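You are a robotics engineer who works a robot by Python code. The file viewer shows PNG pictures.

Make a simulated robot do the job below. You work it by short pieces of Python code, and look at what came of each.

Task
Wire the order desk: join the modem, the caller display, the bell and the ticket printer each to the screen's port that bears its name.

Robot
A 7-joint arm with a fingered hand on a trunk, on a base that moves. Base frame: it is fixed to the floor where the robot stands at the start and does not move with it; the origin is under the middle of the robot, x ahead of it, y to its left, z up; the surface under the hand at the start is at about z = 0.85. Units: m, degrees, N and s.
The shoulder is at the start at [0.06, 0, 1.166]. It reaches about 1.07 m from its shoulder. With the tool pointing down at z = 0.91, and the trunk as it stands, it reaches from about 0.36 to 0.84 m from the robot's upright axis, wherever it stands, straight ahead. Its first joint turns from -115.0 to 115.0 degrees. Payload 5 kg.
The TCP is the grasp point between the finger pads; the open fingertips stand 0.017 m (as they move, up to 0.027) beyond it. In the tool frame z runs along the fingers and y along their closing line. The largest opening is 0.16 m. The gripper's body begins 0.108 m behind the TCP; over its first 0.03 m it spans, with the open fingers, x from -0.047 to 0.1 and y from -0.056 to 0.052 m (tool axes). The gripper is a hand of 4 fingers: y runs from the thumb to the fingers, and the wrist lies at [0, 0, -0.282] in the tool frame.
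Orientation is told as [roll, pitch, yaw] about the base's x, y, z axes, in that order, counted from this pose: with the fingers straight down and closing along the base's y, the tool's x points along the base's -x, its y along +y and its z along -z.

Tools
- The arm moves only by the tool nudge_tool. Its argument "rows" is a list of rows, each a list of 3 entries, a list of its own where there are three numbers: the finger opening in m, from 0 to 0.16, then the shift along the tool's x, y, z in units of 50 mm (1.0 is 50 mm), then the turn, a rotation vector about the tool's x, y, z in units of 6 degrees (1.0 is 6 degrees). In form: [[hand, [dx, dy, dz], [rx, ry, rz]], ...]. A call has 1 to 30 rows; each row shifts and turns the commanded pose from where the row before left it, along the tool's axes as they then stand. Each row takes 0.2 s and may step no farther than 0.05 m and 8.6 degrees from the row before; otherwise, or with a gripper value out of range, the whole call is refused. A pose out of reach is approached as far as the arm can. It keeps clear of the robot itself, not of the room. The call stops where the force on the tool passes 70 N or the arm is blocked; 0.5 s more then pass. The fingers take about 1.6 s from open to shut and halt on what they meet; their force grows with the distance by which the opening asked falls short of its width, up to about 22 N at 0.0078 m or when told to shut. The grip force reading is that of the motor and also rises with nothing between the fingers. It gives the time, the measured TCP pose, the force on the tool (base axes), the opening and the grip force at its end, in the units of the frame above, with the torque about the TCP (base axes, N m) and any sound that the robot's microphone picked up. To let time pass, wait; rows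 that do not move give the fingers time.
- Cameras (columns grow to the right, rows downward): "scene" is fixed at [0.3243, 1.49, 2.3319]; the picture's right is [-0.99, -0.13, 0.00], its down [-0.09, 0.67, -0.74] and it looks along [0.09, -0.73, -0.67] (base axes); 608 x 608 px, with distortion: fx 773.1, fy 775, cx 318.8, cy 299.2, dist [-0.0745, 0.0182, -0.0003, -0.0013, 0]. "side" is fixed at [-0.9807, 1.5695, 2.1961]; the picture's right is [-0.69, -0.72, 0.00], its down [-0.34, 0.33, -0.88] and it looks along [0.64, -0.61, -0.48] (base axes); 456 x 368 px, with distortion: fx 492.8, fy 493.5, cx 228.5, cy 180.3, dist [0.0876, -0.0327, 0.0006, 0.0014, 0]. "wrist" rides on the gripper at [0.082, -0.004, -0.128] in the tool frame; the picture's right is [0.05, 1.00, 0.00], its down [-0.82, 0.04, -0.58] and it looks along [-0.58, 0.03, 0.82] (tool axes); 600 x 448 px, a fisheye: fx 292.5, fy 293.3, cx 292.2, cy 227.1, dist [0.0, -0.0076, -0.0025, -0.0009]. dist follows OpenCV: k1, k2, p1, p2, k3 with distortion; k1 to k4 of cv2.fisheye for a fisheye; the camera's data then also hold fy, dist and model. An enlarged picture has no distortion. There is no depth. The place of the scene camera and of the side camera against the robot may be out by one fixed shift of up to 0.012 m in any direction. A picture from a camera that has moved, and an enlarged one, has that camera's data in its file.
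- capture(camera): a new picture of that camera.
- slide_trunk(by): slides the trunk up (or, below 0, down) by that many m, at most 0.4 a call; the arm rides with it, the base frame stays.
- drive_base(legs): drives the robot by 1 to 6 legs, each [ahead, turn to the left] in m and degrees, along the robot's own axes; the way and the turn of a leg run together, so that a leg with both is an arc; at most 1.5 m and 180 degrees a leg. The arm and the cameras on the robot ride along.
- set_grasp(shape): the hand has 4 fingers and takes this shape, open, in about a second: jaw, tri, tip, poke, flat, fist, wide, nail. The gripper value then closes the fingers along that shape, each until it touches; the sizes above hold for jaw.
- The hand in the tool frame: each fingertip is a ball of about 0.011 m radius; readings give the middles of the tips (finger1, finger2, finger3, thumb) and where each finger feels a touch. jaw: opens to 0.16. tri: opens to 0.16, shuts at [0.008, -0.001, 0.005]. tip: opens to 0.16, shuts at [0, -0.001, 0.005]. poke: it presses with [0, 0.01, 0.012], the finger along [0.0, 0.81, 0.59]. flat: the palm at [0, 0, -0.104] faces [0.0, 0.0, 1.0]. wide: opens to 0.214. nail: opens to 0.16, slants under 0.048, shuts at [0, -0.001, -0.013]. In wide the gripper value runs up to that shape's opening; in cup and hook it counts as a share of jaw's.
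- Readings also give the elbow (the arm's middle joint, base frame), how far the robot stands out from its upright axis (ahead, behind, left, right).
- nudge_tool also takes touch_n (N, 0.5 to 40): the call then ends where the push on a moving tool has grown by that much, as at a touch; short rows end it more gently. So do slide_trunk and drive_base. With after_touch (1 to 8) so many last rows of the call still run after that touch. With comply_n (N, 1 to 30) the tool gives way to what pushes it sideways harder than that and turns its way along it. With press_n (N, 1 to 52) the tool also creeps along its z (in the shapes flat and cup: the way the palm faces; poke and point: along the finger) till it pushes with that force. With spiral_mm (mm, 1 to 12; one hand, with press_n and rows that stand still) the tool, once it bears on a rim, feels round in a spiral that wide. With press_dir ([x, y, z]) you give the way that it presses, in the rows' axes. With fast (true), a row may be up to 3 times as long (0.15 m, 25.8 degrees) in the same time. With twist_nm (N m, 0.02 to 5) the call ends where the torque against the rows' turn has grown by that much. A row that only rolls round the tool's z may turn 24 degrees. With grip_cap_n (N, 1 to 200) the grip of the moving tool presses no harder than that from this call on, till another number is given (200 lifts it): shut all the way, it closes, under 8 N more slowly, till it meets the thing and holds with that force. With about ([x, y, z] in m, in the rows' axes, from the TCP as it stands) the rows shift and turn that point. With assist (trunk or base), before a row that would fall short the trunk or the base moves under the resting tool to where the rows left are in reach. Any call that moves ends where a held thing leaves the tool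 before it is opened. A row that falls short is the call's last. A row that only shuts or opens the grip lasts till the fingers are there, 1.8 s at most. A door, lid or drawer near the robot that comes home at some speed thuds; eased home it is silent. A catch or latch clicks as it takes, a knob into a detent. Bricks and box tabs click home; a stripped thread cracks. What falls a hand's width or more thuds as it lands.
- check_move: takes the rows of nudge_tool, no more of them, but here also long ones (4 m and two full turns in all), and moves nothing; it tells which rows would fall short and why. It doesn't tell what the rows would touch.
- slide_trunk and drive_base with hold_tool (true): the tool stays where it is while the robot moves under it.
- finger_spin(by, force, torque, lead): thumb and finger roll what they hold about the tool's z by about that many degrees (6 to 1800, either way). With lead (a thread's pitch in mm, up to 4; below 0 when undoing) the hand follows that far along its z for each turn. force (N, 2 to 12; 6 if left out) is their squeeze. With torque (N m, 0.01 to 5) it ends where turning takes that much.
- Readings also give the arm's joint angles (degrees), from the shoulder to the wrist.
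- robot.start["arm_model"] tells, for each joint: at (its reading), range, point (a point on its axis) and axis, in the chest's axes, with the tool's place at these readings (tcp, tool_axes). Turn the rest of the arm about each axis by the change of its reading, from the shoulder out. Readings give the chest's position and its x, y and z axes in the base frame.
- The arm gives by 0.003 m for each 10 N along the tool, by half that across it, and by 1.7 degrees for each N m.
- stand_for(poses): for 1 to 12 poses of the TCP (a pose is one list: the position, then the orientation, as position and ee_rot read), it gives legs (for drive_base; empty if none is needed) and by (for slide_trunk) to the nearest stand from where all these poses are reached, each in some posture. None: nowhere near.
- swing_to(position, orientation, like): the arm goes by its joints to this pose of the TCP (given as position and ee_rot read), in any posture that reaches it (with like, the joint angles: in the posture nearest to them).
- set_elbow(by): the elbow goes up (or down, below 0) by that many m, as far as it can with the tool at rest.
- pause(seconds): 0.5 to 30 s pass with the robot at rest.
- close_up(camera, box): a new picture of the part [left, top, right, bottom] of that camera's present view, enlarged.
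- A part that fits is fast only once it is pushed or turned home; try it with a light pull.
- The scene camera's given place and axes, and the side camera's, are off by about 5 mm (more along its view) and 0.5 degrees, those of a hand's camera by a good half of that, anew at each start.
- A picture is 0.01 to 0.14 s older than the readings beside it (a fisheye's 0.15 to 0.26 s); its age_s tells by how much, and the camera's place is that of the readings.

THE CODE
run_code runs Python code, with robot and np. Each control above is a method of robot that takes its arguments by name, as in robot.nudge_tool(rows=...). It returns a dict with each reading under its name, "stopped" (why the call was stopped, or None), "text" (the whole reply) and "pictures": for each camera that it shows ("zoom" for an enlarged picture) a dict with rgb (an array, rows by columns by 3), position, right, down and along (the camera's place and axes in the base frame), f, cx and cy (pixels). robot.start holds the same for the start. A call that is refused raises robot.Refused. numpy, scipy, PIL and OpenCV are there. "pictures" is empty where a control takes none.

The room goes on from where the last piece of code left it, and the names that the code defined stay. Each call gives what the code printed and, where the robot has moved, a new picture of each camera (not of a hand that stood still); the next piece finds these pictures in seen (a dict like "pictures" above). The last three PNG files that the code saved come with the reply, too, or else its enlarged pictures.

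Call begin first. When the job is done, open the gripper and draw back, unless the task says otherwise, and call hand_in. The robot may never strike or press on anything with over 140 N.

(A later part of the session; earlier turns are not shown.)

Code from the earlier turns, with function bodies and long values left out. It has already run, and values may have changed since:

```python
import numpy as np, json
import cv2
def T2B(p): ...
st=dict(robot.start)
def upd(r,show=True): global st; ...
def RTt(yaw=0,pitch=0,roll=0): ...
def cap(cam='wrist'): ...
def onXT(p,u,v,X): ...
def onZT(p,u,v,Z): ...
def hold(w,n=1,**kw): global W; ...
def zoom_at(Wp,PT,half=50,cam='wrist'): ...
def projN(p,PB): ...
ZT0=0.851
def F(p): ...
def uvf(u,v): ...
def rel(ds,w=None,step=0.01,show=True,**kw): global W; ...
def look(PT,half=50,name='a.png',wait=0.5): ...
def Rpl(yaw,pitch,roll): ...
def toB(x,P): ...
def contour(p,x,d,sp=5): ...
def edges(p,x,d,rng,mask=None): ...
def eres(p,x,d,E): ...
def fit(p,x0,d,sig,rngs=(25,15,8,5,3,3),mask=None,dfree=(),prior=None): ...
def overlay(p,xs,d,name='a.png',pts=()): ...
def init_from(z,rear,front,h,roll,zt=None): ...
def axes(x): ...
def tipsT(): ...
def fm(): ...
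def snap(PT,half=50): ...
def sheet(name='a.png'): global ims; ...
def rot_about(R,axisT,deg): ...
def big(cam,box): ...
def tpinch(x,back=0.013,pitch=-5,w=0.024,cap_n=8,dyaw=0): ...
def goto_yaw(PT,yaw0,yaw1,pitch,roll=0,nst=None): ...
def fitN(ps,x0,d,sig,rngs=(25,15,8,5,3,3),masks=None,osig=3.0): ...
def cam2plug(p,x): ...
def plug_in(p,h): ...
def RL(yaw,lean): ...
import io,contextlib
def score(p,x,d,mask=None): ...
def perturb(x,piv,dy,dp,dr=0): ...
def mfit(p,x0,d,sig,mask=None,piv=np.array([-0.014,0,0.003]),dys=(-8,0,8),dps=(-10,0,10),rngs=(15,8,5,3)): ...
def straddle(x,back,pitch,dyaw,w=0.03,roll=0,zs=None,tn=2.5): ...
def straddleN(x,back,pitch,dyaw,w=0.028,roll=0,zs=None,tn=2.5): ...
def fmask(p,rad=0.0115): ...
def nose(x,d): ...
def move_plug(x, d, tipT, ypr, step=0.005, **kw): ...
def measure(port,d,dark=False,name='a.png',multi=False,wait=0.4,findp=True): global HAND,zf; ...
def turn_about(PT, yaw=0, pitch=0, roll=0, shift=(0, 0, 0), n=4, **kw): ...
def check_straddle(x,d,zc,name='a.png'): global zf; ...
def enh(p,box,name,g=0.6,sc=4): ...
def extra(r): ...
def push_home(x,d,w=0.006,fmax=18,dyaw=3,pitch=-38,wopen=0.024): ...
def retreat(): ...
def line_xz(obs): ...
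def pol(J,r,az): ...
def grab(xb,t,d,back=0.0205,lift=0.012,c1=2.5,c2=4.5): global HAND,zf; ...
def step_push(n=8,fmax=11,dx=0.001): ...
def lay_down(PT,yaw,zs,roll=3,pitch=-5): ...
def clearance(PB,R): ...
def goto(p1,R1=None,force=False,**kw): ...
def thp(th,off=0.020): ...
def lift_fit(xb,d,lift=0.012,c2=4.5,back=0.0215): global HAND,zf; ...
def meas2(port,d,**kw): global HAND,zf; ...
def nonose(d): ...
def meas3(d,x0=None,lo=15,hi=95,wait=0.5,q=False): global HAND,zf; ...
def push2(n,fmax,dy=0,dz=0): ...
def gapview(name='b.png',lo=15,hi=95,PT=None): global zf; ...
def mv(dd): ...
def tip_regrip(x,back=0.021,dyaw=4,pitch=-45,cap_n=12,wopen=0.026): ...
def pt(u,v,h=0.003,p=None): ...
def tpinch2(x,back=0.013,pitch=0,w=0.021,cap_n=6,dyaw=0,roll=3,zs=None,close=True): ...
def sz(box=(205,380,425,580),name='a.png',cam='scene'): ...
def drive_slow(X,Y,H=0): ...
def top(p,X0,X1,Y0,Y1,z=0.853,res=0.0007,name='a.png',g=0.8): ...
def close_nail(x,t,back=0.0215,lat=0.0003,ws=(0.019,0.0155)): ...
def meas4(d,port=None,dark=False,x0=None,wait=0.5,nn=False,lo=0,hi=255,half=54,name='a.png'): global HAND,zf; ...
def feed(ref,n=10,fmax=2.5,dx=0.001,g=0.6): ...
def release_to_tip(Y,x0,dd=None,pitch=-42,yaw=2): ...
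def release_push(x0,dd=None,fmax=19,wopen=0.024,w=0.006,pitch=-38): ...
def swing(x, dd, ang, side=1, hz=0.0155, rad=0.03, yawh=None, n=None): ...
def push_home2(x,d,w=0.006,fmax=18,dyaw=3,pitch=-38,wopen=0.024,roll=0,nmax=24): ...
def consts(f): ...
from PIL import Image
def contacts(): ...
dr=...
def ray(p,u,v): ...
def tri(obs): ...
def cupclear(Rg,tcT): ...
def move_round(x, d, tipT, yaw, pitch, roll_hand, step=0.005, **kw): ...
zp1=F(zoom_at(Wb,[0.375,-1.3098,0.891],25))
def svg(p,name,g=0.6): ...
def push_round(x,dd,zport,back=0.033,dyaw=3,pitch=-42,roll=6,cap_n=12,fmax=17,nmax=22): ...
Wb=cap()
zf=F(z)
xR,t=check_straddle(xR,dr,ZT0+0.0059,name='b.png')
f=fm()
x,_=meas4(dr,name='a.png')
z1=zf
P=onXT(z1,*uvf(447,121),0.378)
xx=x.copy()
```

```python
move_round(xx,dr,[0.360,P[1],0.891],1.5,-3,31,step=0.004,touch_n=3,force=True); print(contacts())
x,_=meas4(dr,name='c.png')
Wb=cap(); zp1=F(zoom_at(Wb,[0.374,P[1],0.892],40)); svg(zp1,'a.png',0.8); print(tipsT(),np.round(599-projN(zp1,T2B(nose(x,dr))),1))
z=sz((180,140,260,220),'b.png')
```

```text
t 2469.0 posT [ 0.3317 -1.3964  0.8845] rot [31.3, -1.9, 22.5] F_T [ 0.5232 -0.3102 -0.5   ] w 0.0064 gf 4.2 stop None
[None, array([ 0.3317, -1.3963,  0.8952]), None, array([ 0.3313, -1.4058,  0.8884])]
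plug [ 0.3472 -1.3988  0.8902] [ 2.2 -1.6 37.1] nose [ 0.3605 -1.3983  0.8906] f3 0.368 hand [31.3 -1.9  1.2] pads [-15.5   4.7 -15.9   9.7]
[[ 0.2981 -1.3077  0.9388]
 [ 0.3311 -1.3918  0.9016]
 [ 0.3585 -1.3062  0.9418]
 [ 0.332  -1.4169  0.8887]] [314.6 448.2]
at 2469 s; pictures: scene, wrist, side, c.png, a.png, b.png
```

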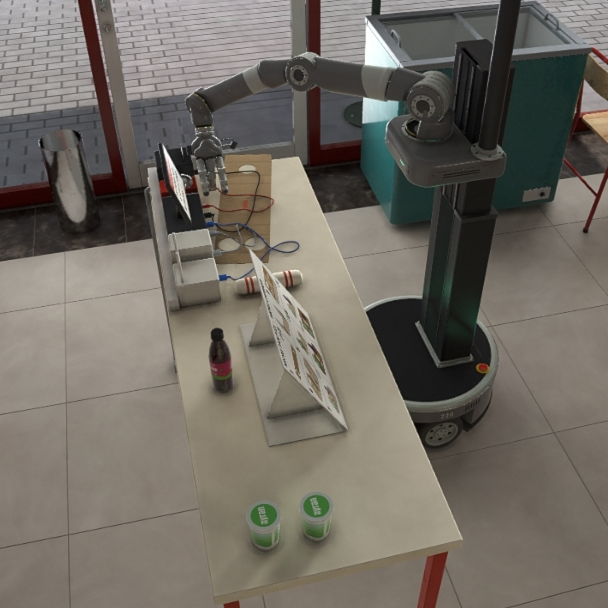

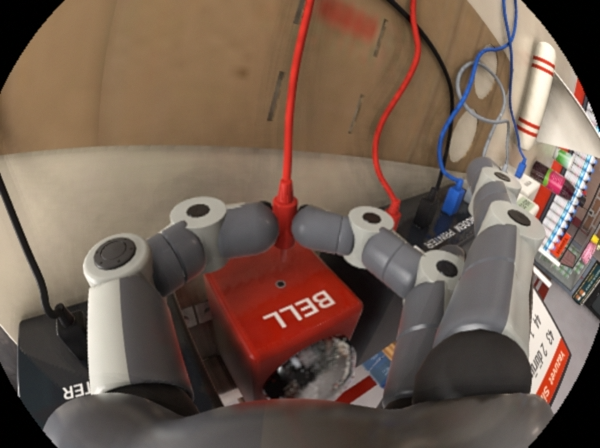

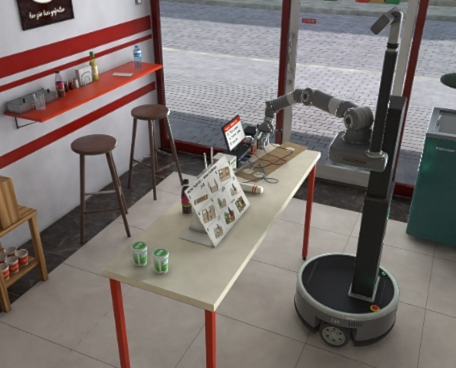

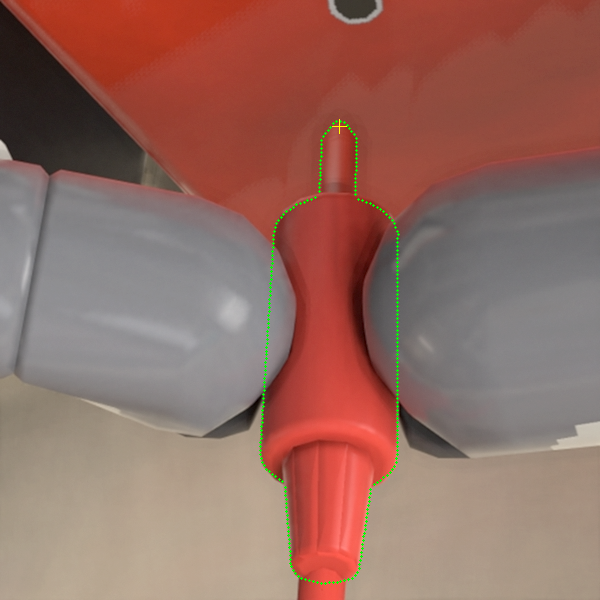

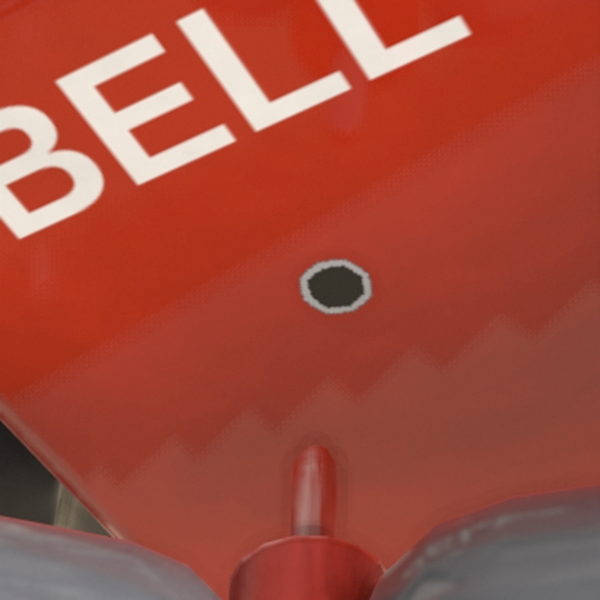

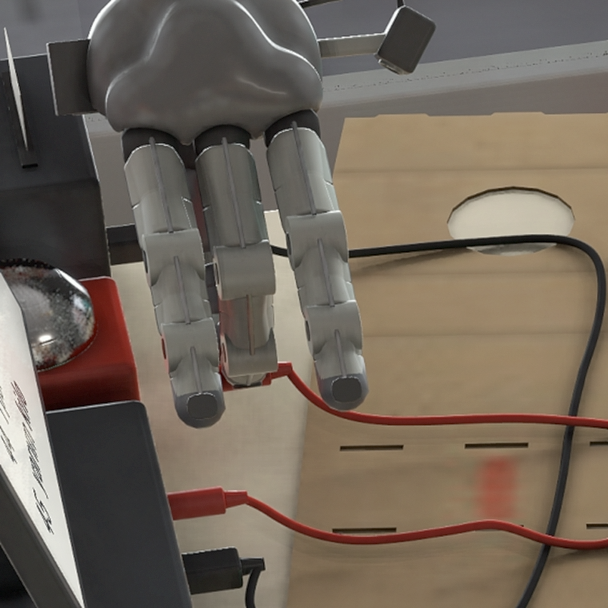

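```python
print('tri',tri([(z1,*uvf(447,121)),(zp1,*uvf(336,286))]))
for X in (0.376,0.378,0.380):
    print(X,onXT(zp1,*uvf(336,286),X), np.linalg.norm(onXT(zp1,*uvf(300,286),X)-onXT(zp1,*uvf(372,287),X)))
print('paper',onZT(z,25,160,0.96),'printer corner',onZT(z,97,178,0.96))
N=nose(x,dr); print(N)
im=np.asarray(zp1['rgb']).astype(float)[::-1,::-1]; g=im[...,2]; g=cv2.GaussianBlur(g,(0,0),2); Image.fromarray(np.clip((g-np.percentile(g[:260],5))*8,0,255).astype(np.uint8)).save('a.png')
```

```text
tri [ 0.3784 -1.3987  0.8904]
0.376 [ 0.376  -1.3999  0.8923] 0.005737580148616047
0.378 [ 0.378  -1.3989  0.8907] 0.005829745975056816
0.38 [ 0.38   -1.3979  0.8892] 0.0059219118014973895
paper [ 0.4151 -1.4577  0.96  ] printer corner [ 0.3865 -1.4359  0.96  ]
[ 0.3605 -1.3983  0.8906]
at 2469 s; pictures: a.png
```

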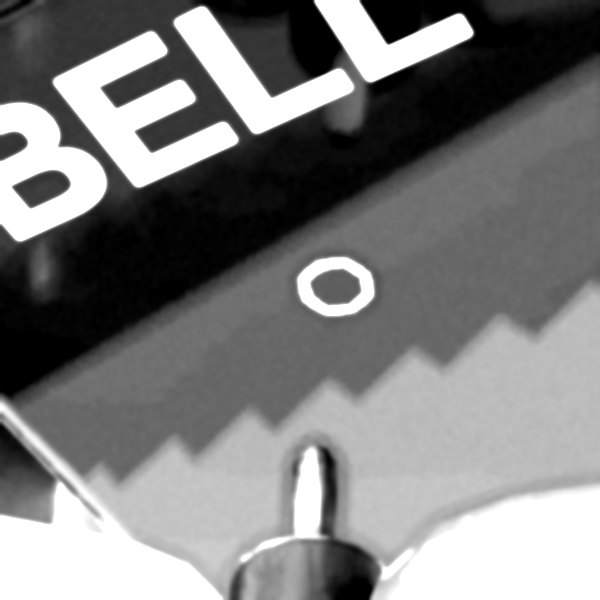

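```python
turn_about(N,pitch=-2,yaw=-0.7,shift=(0,0,-0.0005),n=2)
for i in range(4):
    f=mv([0.003,0,0])
    if np.linalg.norm(f)>2.5: break
def svb(p,name):
    im=np.asarray(p['rgb']).astype(float)[::-1,::-1]; g=cv2.GaussianBlur(im[...,2],(0,0),1.5); lo,hi=np.percentile(g,2),np.percentile(g,85)
    Image.fromarray(np.clip((g-lo)/(hi-lo)*200,0,255).astype(np.uint8)).save(name)
Wb=cap(); zp1=F(zoom_at(Wb,[0.375,-1.399,0.891],25)); svg(zp1,'a.png',0.8); svb(zp1,'b.png'); print(tipsT())
```

```text
t 2470.4 posT [ 0.331  -1.3948  0.8826] rot [31.3, -3.9, 21.5] F_T [ 0.0362  0.0932 -0.5   ] w 0.0064 gf 3.8 stop None
   [ 0.3329 -1.3953  0.8824] [ 0.6 -0.2 -0.2] w 0.0064 [ 0.3321 -1.3956  0.8928] [ 0.3324 -1.4052  0.8878]  []
   [ 0.3382 -1.3953  0.8828] [ 0.3 -0.2 -0.8] w 0.0064 [ 0.3368 -1.3961  0.8933] [ 0.3385 -1.4043  0.8873]  []
   [ 0.3397 -1.3951  0.8816] [-0.6  0.4 -0.6] w 0.0064 [ 0.3394 -1.3953  0.8921] [ 0.3397 -1.4049  0.8861]  []
   [ 0.3434 -1.3951  0.8833] [-0.1  0.  -0.9] w 0.0064 [ 0.3433 -1.3956  0.894 ] [ 0.343  -1.4049  0.888 ]  []
[[ 0.3091 -1.3061  0.9361]
 [ 0.3423 -1.3906  0.8999]
 [ 0.3694 -1.3055  0.9412]
 [ 0.3433 -1.4158  0.8871]]
at 2475 s; pictures: scene, wrist, side, a.png, b.png
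```

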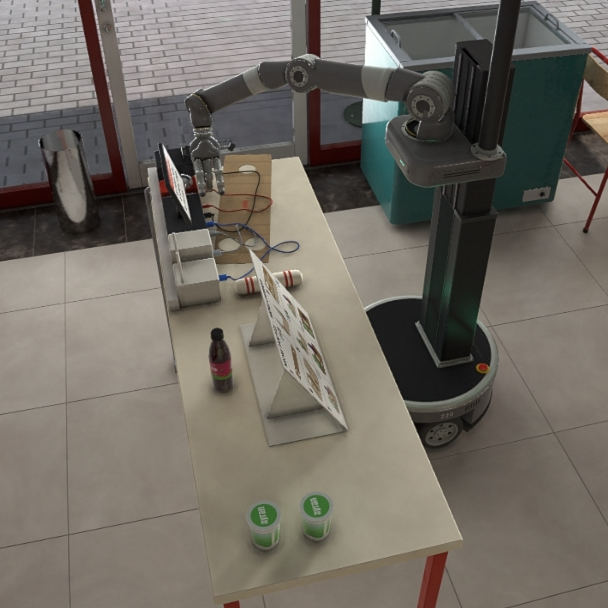

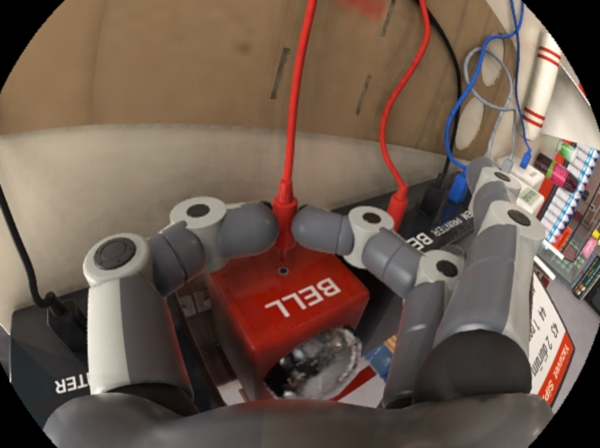

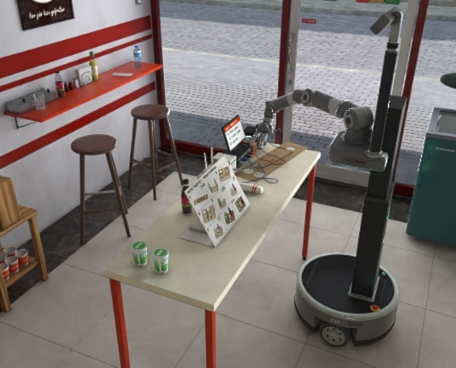

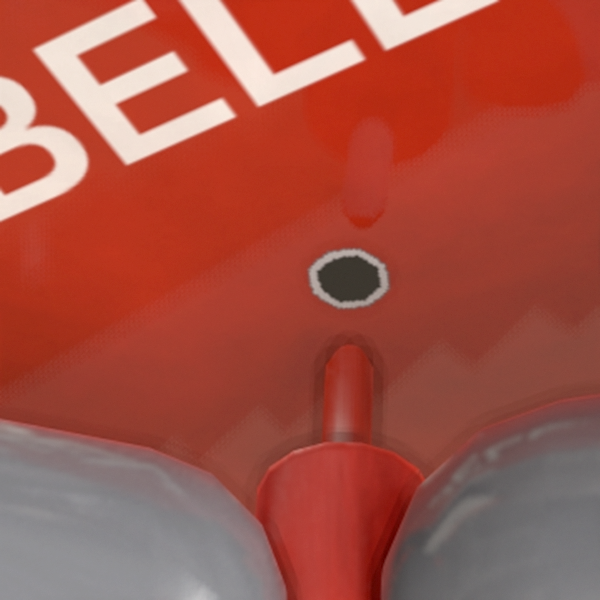

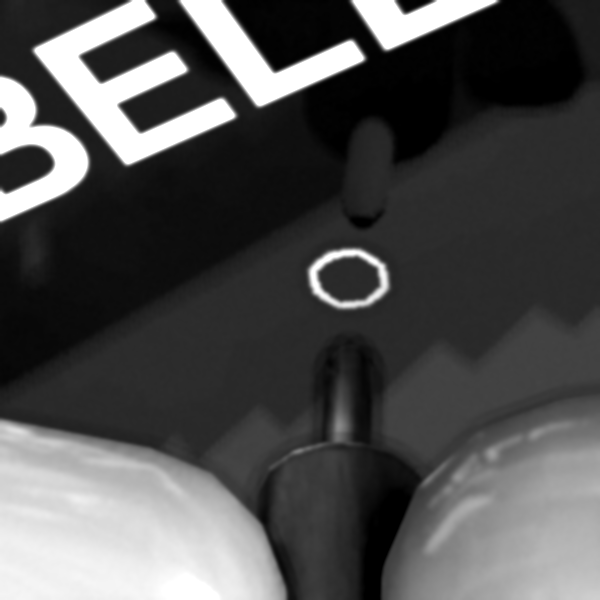

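```python
mv([0.002,0.0002,0.0009]); mv([0.002,0,0])
Wb=cap(); zp1=F(zoom_at(Wb,[0.375,-1.399,0.891],25)); svg(zp1,'a.png',0.8); print(tipsT())
```

```text
[ 0.3462 -1.394   0.8832] [ 0.4  0.3 -0.5] w 0.0064 [ 0.3457 -1.3949  0.8939] [ 0.3457 -1.4034  0.8878]  []
   [ 0.3487 -1.3939  0.884 ] [-0.3 -0.4  0. ] w 0.0064 [ 0.3473 -1.394   0.8942] [ 0.3484 -1.404   0.8877]  []
[[ 0.3144 -1.3048  0.9366]
 [ 0.3476 -1.3894  0.9006]
 [ 0.3747 -1.3042  0.9417]
 [ 0.3486 -1.4146  0.8878]]
at 2477 s; pictures: scene, wrist, side, a.png
```

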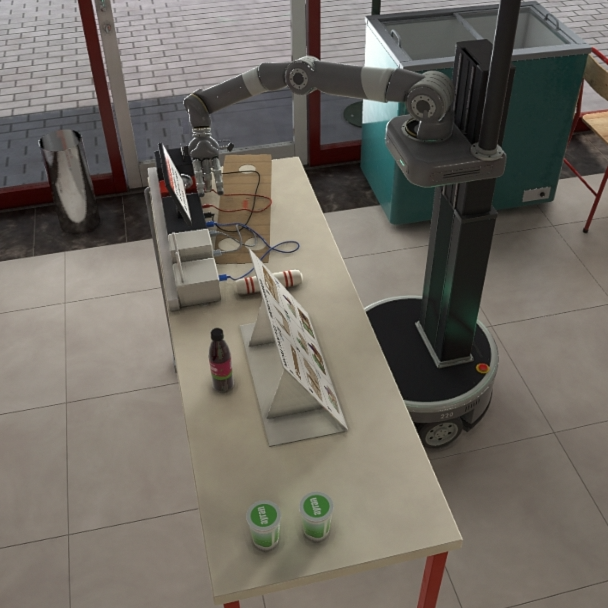

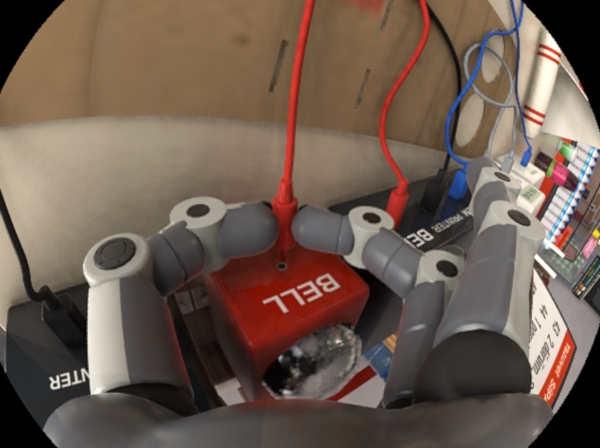

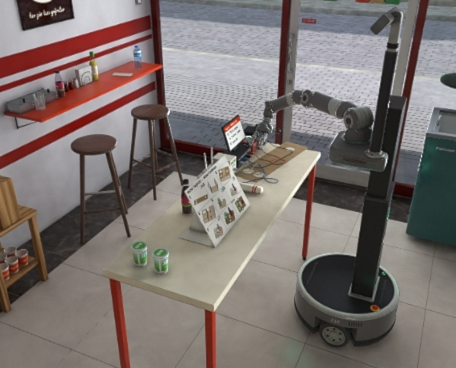

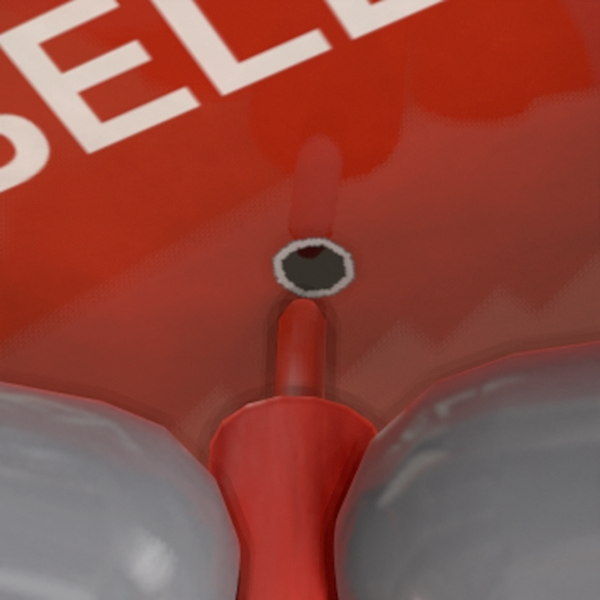

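```python
mv([0.0005,-0.0009,0.0005])
Wb=cap(); svg(zoom_at(Wb,[0.375,-1.399,0.891],25),'b.png',0.8)
for i in range(10):
    f=mv([0.001,0,0])
    if f[0]<-3.2 or contacts()[2] is not None: break
Wb=cap(); svg(zoom_at(Wb,[0.366,-1.399,0.891],45),'a.png',0.8); print(tipsT())
```

```text
[ 0.348  -1.3955  0.8846] [-0.6  0.1  0.7] w 0.0064 [ 0.3474 -1.3958  0.8948] [ 0.3484 -1.4049  0.8894]  []
   [ 0.3482 -1.395   0.8841] [-0.4 -0.1  0.2] w 0.0064 [ 0.3473 -1.3957  0.8935] [ 0.3474 -1.4046  0.8886]  []
   [ 0.3512 -1.396   0.8848] [-0.8 -0.3 -0.8] w 0.0064 [ 0.3502 -1.3964  0.8955] [ 0.3509 -1.4058  0.8898]  []
   [ 0.3505 -1.3945  0.8834] [-0.   0.2 -0.4] w 0.0064 [ 0.3503 -1.3954  0.8934] [ 0.3498 -1.404   0.8877]  []
   [ 0.3526 -1.3947  0.8839] [ 0.6  0.4 -0.7] w 0.0064 [ 0.3514 -1.3942  0.894 ] [ 0.3532 -1.4049  0.8885]  []
   [ 0.3526 -1.3946  0.8847] [0.5 1.  0.3] w 0.0059 [ 0.3508 -1.3921  0.8901] [ 0.3501 -1.402   0.8833]  []
   [ 0.3533 -1.3949  0.8845] [-1.7  1.2  0.7] w 0.0059 [ 0.3539 -1.3922  0.8902] [ 0.3474 -1.4031  0.8834]  []
   [ 0.3551 -1.3948  0.8828] [-1.9  0.9  0.3] w 0.0059 [ 0.356  -1.3921  0.8888] [ 0.3535 -1.4025  0.8809]  []
   [ 0.3555 -1.395   0.8837] [-2.8  0.9 -0.5] w 0.0059 [ 0.3573 -1.3919  0.8888] [ 0.3533 -1.4024  0.8811]  []
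   [ 0.3581 -1.395   0.8842] [-2.8  1.1  1.4] w 0.0058 [ 0.3606 -1.3929  0.8903] [ 0.3503 -1.4016  0.8817]  []
   [ 0.3605 -1.397   0.8841] [-4.6  1.4  2.1] w 0.0057 [ 0.3632 -1.3943  0.8896] [ 0.3557 -1.4034  0.8823]  []
[[ 0.3266 -1.3073  0.936 ]
 [ 0.3594 -1.3934  0.9   ]
 [ 0.3868 -1.3072  0.9416]
 [ 0.3602 -1.4177  0.888 ]]
at 2489 s; pictures: scene, wrist, side, b.png, a.png
```

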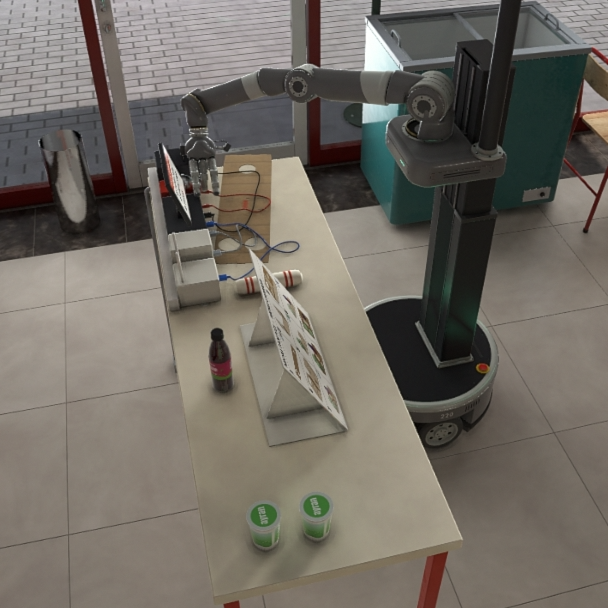

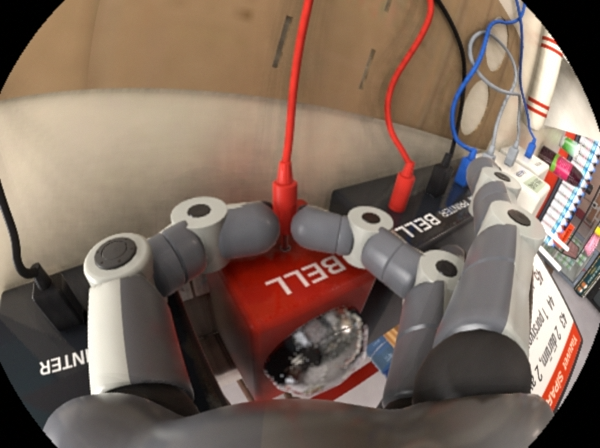

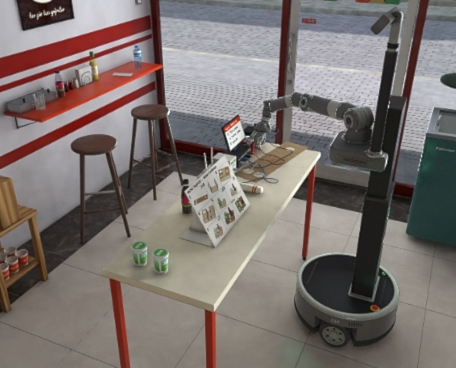

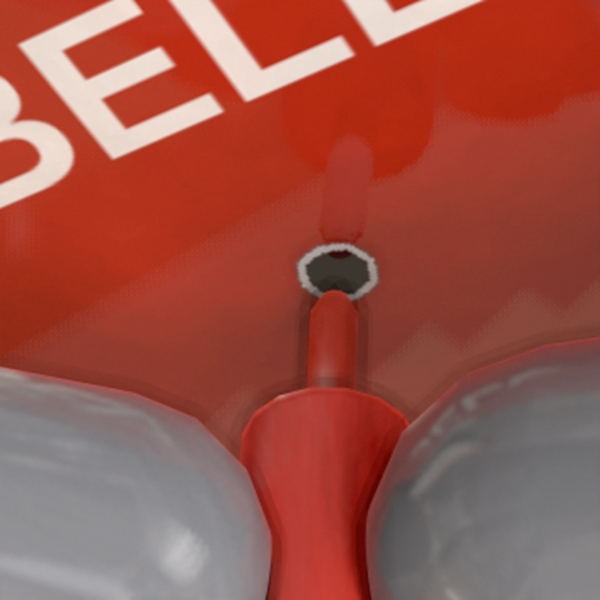

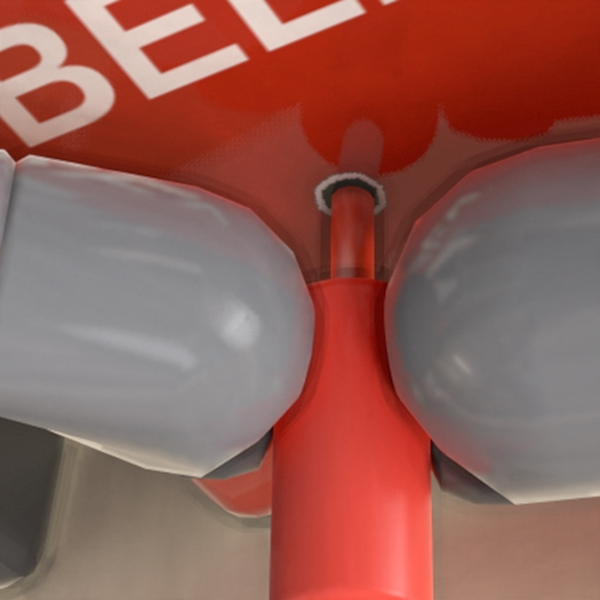

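```python
Wb=cap(); zz=F(zoom_at(Wb,[0.358,-1.396,0.882],65))
best=[]
for ang in (20,30,40):
    up=np.array([0,-np.sin(np.radians(31)),np.cos(np.radians(31))]); ax=np.array([1,0,0])*np.cos(np.radians(ang))+up*np.sin(np.radians(ang))
    x0=np.r_[np.array([0.380,-1.399,0.8908])-ax*0.0133,np.degrees(np.arctan2(ax[1],ax[0])),-np.degrees(np.arcsin(ax[2])),0]
    with contextlib.redirect_stdout(io.StringIO()):
        xx,_=fit(zz,x0,dr,[.002,.002,.002,8,8,1],rngs=(15,8,5,3),mask=fmask(zz))
    best.append((score(zz,xx,dr,fmask(zz)),xx)); print(ang,round(best[-1][0],1),xx,nose(xx,dr))
x=max(best,key=lambda t:t[0])[1]; overlay(zz,[x],dr,'a.png'); print((tipsT()-x[:3])@Rpl(*x[3:]),contacts())
z=sz((190,165,240,215),'b.png')
```

```text
20 36.9 [  0.3676  -1.3973   0.8867 -15.7994 -19.6386   0.0112] [ 0.3797 -1.4007  0.8912]
30 44.8 [  0.3681  -1.3967   0.8849 -19.7496 -30.2348  -0.0048] [ 0.3789 -1.4006  0.8916]
40 64.3 [  0.3715  -1.3949   0.8818 -29.0025 -41.402    0.0417] [ 0.3803 -1.3998  0.8906]
[[-0.0255  0.0549  0.0947]
 [ 0.0035 -0.0045  0.0212]
 [ 0.0177  0.0842  0.0641]
 [ 0.0049 -0.0254  0.004 ]] [None, array([ 0.3632, -1.3943,  0.8896]), None, array([ 0.3557, -1.4034,  0.8823])]
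at 2489 s; pictures: a.png, b.png
```

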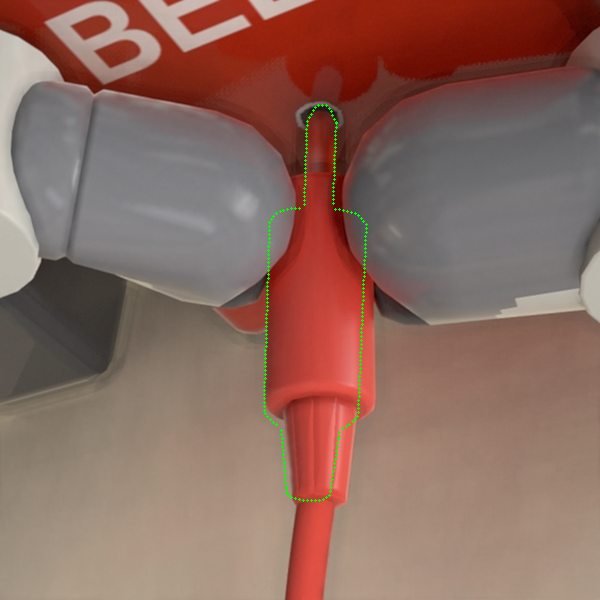

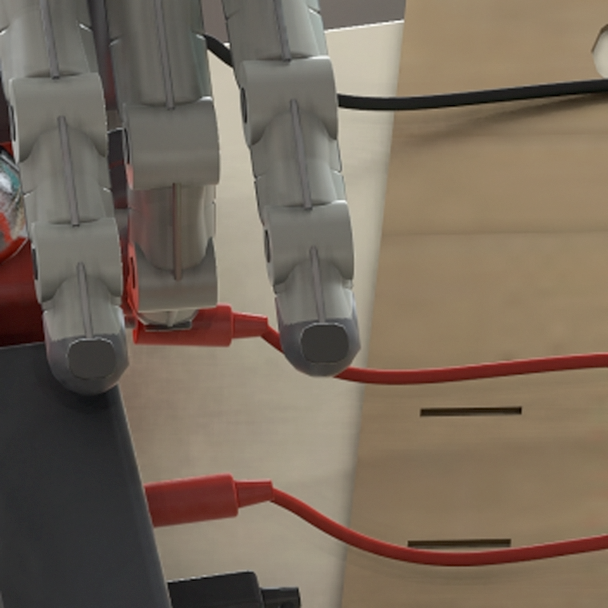

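```python
best=[]
for ang in (0,6,12,18):
  for X in (0.379,0.382):
    up=np.array([0,-np.sin(np.radians(31)),np.cos(np.radians(31))]); ax=np.array([1,0,0])*np.cos(np.radians(ang))+up*np.sin(np.radians(ang))
    x0=np.r_[np.array([X,-1.400,0.8908])-ax*0.0133,np.degrees(np.arctan2(ax[1],ax[0])),-np.degrees(np.arcsin(ax[2])),0]
    with contextlib.redirect_stdout(io.StringIO()):
        xx,_=fit(zz,x0,nonose(dr),[.002,.002,.002,8,8,1],rngs=(20,12,8,5,3),mask=fmask(zz,0.0105))
    best.append((score(zz,xx,nonose(dr),fmask(zz,0.0105)),xx)); print(ang,round(best[-1][0],1),xx,nose(xx,dr))
x=max(best,key=lambda t:t[0])[1]; overlay(zz,[x],dr,'a.png'); print((tipsT()-x[:3])@Rpl(*x[3:]))
```

```text
0 90.0 [  0.3681  -1.3994   0.8886  -1.7896 -11.394   -0.0255] [ 0.3811 -1.3998  0.8912]
0 25.8 [ 0.367  -1.4012  0.8898  3.5386  5.6892  0.0162] [ 0.3802 -1.4004  0.8885]
6 93.1 [  0.368   -1.3996   0.8888  -2.4793 -12.5342  -0.0045] [ 0.381  -1.4001  0.8917]
6 92.5 [  0.3683  -1.3994   0.8885  -2.1899 -12.0879   0.0024] [ 0.3813 -1.3999  0.8913]
12 92.8 [  0.3681  -1.3995   0.8888  -2.8013 -13.1077   0.0155] [ 0.3811 -1.4001  0.8918]
12 93.2 [  0.3683  -1.3994   0.8886  -2.6053 -12.8045  -0.0019] [ 0.3812 -1.4     0.8915]
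18 93.3 [  0.3683  -1.3994   0.8886  -2.6736 -12.9027   0.021 ] [ 0.3812 -1.4     0.8915]
18 91.2 [  0.3683  -1.3994   0.8886  -2.8741 -13.3072   0.0413] [ 0.3812 -1.4     0.8917]
[[-0.0342  0.09    0.0564]
 [-0.0064  0.0056  0.0132]
 [ 0.0257  0.093   0.0485]
 [-0.0072 -0.0186  0.0011]]
at 2489 s; pictures: a.png
```

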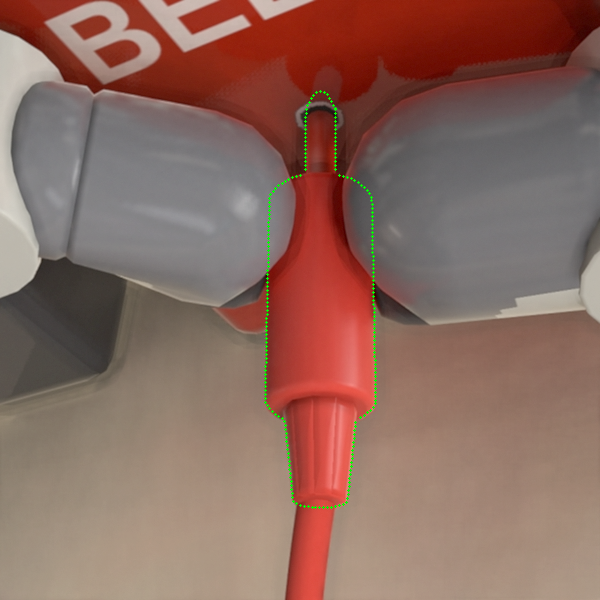

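```python
HAND=cam2plug(zz,x)
mv([-0.0008,0,0])
for i in range(4): f=mv([0,-0.0003,0.001])
x,_=meas4(dr,nn=True,half=65,x0=x+[0,0,0.002,2,9,0])
```

```text
[ 0.36   -1.3969  0.8846] [-0.5 -0.1  1.9] w 0.0057 [ 0.3612 -1.3936  0.8902] [ 0.3609 -1.4036  0.8828]  []
   [ 0.3591 -1.395   0.8859] [-0.9 -0.1  1.3] w 0.0057 [ 0.3594 -1.3922  0.891 ] [ 0.3596 -1.4014  0.8837]  []
   [ 0.3584 -1.3952  0.8849] [ 0.1  0.9 -0.3] w 0.0057 [ 0.3582 -1.3925  0.8903] [ 0.358  -1.4025  0.8821]  []
   [ 0.3582 -1.396   0.887 ] [-0.4 -0.1 -0.5] w 0.0057 [ 0.3593 -1.3931  0.8921] [ 0.3581 -1.4034  0.8847]  []
   [ 0.3578 -1.3953  0.8886] [-0.4 -0.3 -1.6] w 0.0056 [ 0.3572 -1.3922  0.8933] [ 0.3588 -1.4029  0.8874]  []
plug [ 0.3674 -1.399   0.8924] [ -3.4 -12.1   0.4] nose [ 0.3803 -1.3998  0.8952] f3 0.3933 hand [31.3 -3.8  0.5] pads [-8.1 14.1 -8.4  1.9]
at 2494 s; pictures: scene, wrist, side, a.png
```

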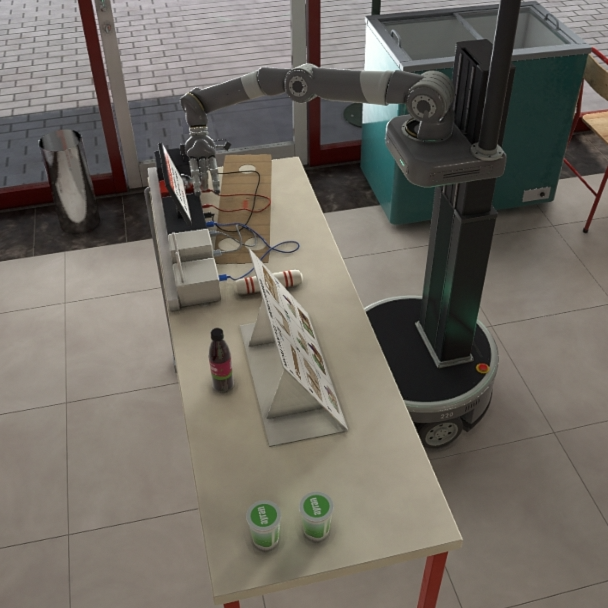

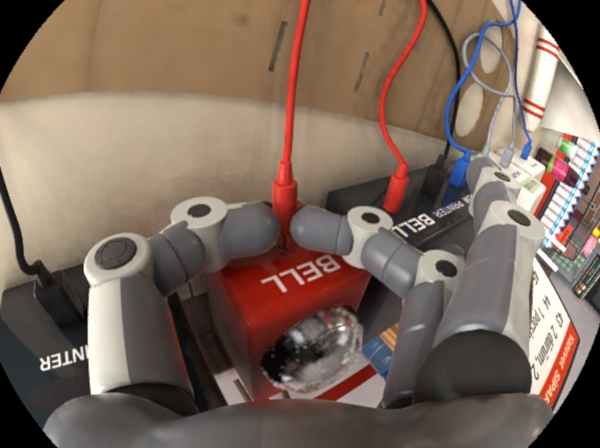

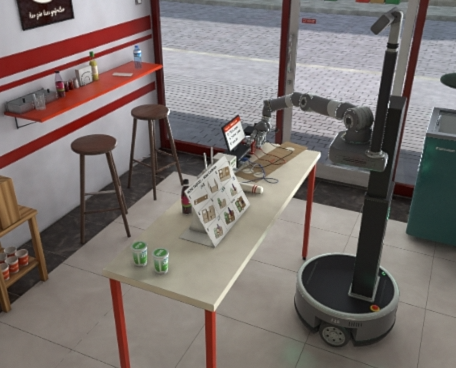

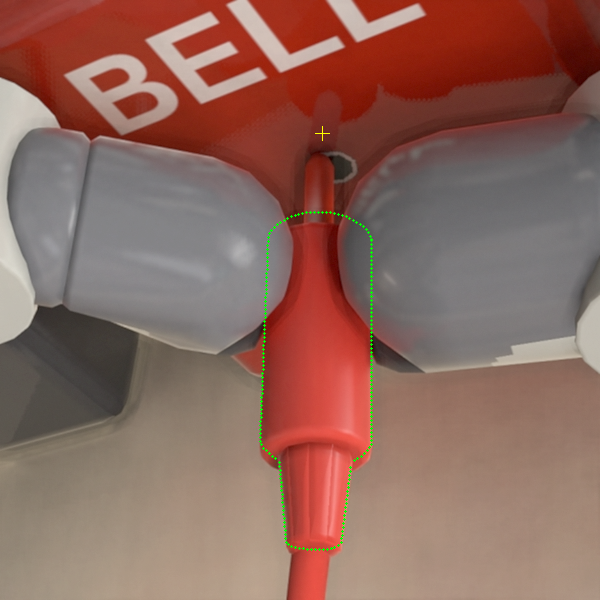

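```python
rel([-0.03,0,0],step=0.004,show=False)
goto(T2B([0.29,-1.40,0.905]),RTt(0,0,12),step=0.008,astep=3,show=False)
goto(T2B([0.20,-1.41,0.90]),RTt(-30,5,6),step=0.008,astep=3,show=False)
goto(T2B([0.115,-1.41,0.89]),RTt(-70,8,6),step=0.008,astep=3)
print(st['width'],st.get('touch'))
z=sz((190,140,330,280),'a.png')
```

```text
t 2504.3 posT [ 0.1143 -1.4089  0.888 ] rot [5.8, 7.7, -48.9] F_T [-0.1599 -0.6888 -0.8   ] w 0.0056 gf 3.9 stop None
0.0056 [None, [0.0004, 0.0051, -0.003], None, [-0.0001, -0.0072, -0.0028]]
at 2504 s; pictures: scene, wrist, side, a.png
```

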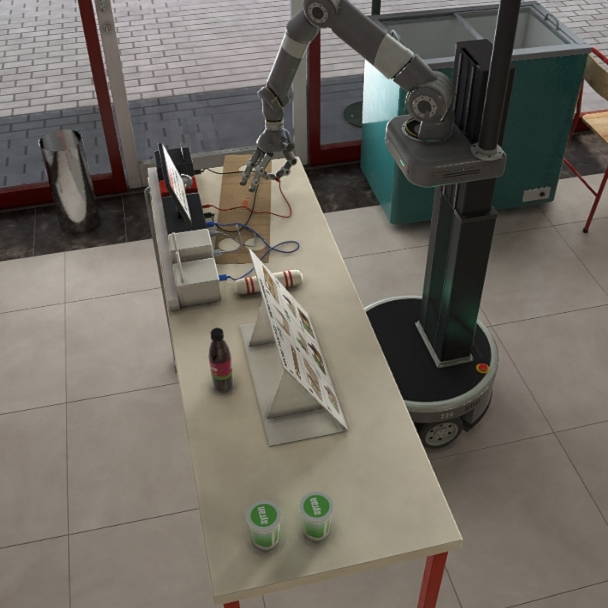

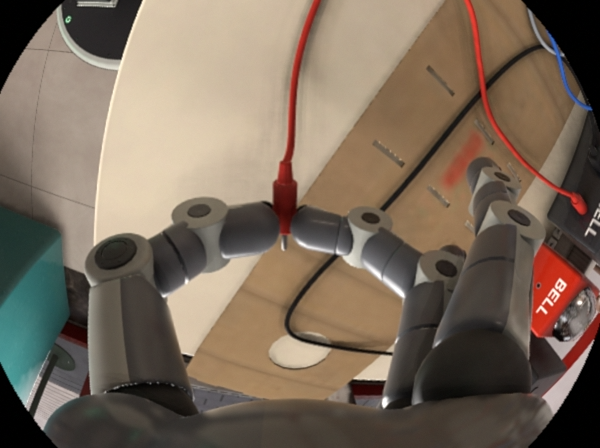

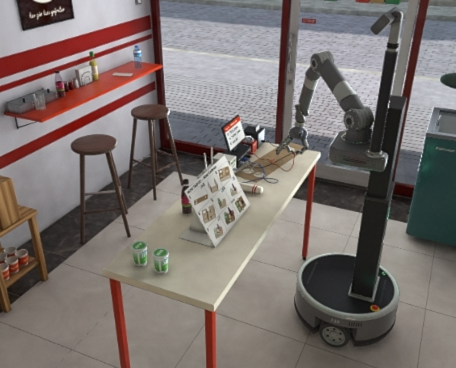

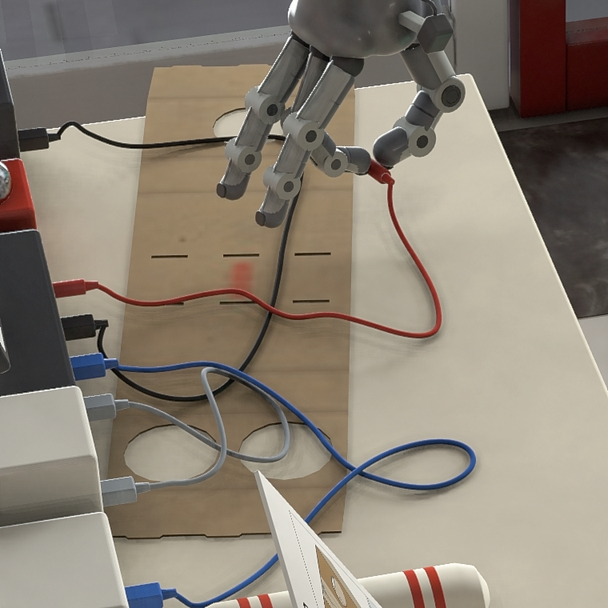

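```python
goto(T2B([0.092,-1.40,0.868]),RTt(-85,3,6),step=0.006,astep=3,show=False)
r=rel([0,0,-0.02],step=0.0008,touch_n=1.5); print(r.get('touch'))
hold(0.013,1); hold(0.022,2); upd(robot.pause(seconds=1),False); rel([0,0.008,0.025],step=0.008,show=False)
z=look([0.092,-1.392,0.857],60); zf=F(z)
xR=mfit(zf,np.array([0.093,-1.407,ZT0+0.0059,-85,0,0]),dr,[.008,.008,.0003,10,2,1],mask=fmask(zf),dys=(-8,0,8),dps=(0,),rngs=(30,15,8,5,3)); overlay(zf,[xR],dr,'a.png')
```

```text
t 2510.6 posT [ 0.0923 -1.3998  0.853 ] rot [6.3, 3.4, -63.6] F_T [ 0.3938 -0.3673  0.2   ] w 0.0056 gf 4.3 stop stopped in row 21: the force on the tool changed by as much as was asked; the commanded pose now lies on the row's line, as far along as the tool got
[None, [0.0005, 0.0048, -0.0028], None, [-0.0006, -0.0069, -0.0032]]
  score 128.9 [ 0.0926 -1.4086  0.857 ] [-83.4   0.1   0.1]
  score 128.8 [ 0.0926 -1.4086  0.857 ] [-83.4   0.1   0.1]
  score 128.8 [ 0.0926 -1.4086  0.857 ] [-83.4   0.1   0.1]
at 2515 s; pictures: scene, wrist, side, a.png
```

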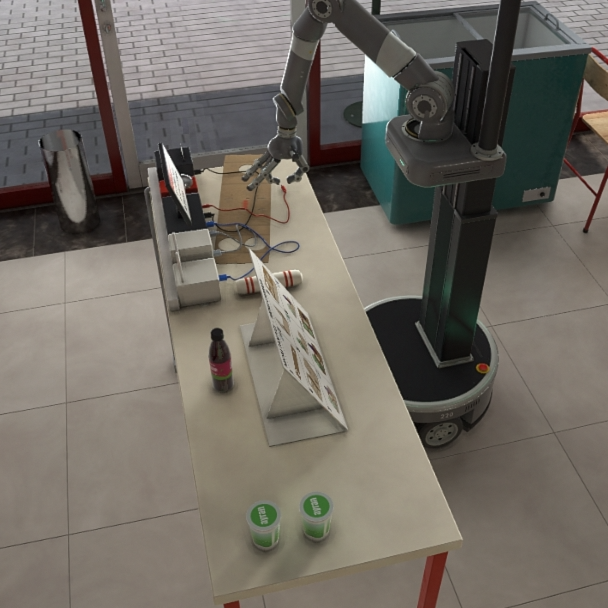

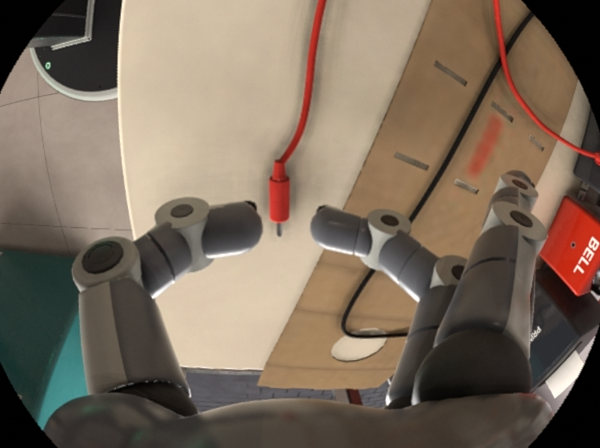

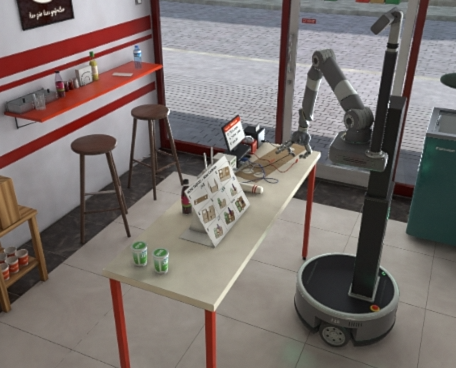

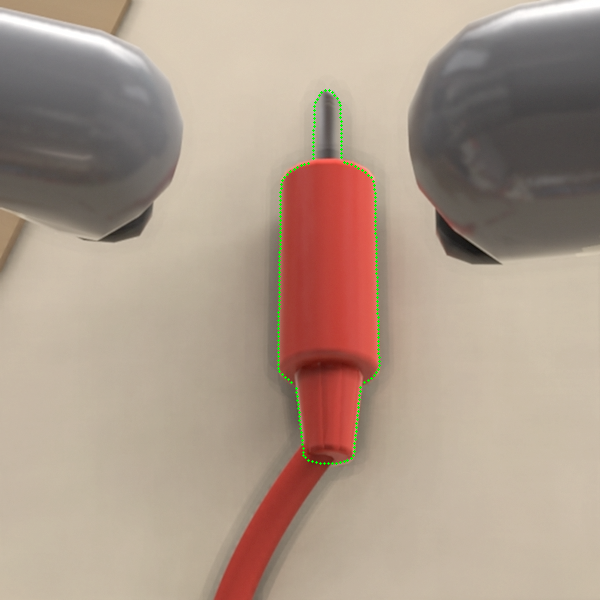

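```python
straddleN(xR,0.019,-2,0,w=0.021,roll=4,tn=2)
xR,t=check_straddle(xR,dr,ZT0+0.0059,name='b.png')
close_nail(xR,t,back=0.019,ws=(0.016,0.012))
fm()
for c_ in (4,5.5,7):
    hold(0.0,3,grip_cap_n=c_); fm()
for i in range(4):
    mv([0,0,0.0007]); hold(0.0,2); print(st['width'],st.get('touch'))
z=look(xR[:3]-axes(xR)[0]*0.012,54)
```

```text
t 2520.9 posT [ 0.0933 -1.3903  0.8504] rot [3.8, -2.1, -62.3] F_T [0.6622 0.6012 0.8   ] w 0.0213 gf 0.0 stop stopped in row 14: the force on the tool changed by as much as was asked; the commanded pose now lies on the row's line, as far along as the tool got
[None, None, None, [0.0, -0.0241, -0.0015]]
fit [ 0.0934 -1.4077  0.8571] [-83.3  -0.4   0.7] n 206 med 0.43 {}
tips in plug yaw frame [-0.0177  0.0229  0.0069] [-0.0173 -0.0218  0.0064] mid [-0.0175  0.0005  0.0066]
   F [-0.2 -0.2  1. ] touch [None, None, None, [-0.0002, -0.0243, -0.001]] w 0.0211 f2 [ 0.1135 -1.3867  0.8624]
t 2526.5 posT [ 0.0928 -1.3896  0.8484] rot [3.9, -2.2, -62.3] F_T [-0.6583  0.7916  1.4   ] w 0.0058 gf 2.7 stop None
[None, [-0.0002, 0.0042, -0.0079], None, [0.0004, -0.0066, -0.009]]
   F [-0.  -0.1  0.5] touch [None, [0.0, 0.0054, -0.0086], None, [-0.0002, -0.0057, -0.0087]] w 0.0058 f2 [ 0.1052 -1.3876  0.8618]
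   F [1.7 0.2 3.8] touch [None, [-0.0009, 0.0049, -0.0075], [-0.0308, 0.106, 0.0081], [0.0003, -0.0059, -0.01]] w 0.0057 f2 [ 0.1064 -1.3863  0.8637]
   F [2.4 1.  4.8] touch [None, [0.0001, 0.0053, -0.008], [-0.03, 0.1027, 0.0089], [-0.0002, -0.0061, -0.0089]] w 0.0047 f2 [ 0.107  -1.3868  0.8645]
   F [0.3 0.5 3.4] touch [None, [-0.0004, 0.005, -0.0083], [-0.0309, 0.1047, 0.0094], [0.0, -0.0067, -0.0092]] w 0.0047 f2 [ 0.1043 -1.3866  0.865 ]
   [ 0.0937 -1.3881  0.8526] [-0.1  0.8  3.9] w 0.0047 [ 0.0979 -1.3876  0.8612] [ 0.0866 -1.3884  0.8608] F3 []
0.0047 [None, [0.0002, 0.0052, -0.008], [-0.03, 0.1047, 0.0095], [0.0004, -0.0065, -0.009]]
   [ 0.093  -1.3875  0.8532] [ 2.  -0.1  1.6] w 0.0047 [ 0.0968 -1.3869  0.8615] [ 0.0861 -1.3885  0.8615] F3 []
0.0047 [None, [0.0006, 0.0055, -0.0076], [-0.0299, 0.1049, 0.0086], [-0.0004, -0.0061, -0.0084]]
   [ 0.0933 -1.3877  0.8538] [0.3 0.4 1.3] w 0.0047 [ 0.0977 -1.3877  0.8623] [ 0.0869 -1.3885  0.8633]  []
0.0047 [None, [-0.0002, 0.0056, -0.008], None, [0.0002, -0.0065, -0.0094]]
   [ 0.0935 -1.389   0.8534] [ 0.8 -1.   1.6] w 0.0047 [ 0.0978 -1.3888  0.8613] [ 0.0864 -1.3888  0.8622]  []
0.0047 [None, [0.0, 0.0051, -0.0086], None, [0.0004, -0.0064, -0.0091]]
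at 2538 s; pictures: scene, wrist, side, b.png, a.png
```

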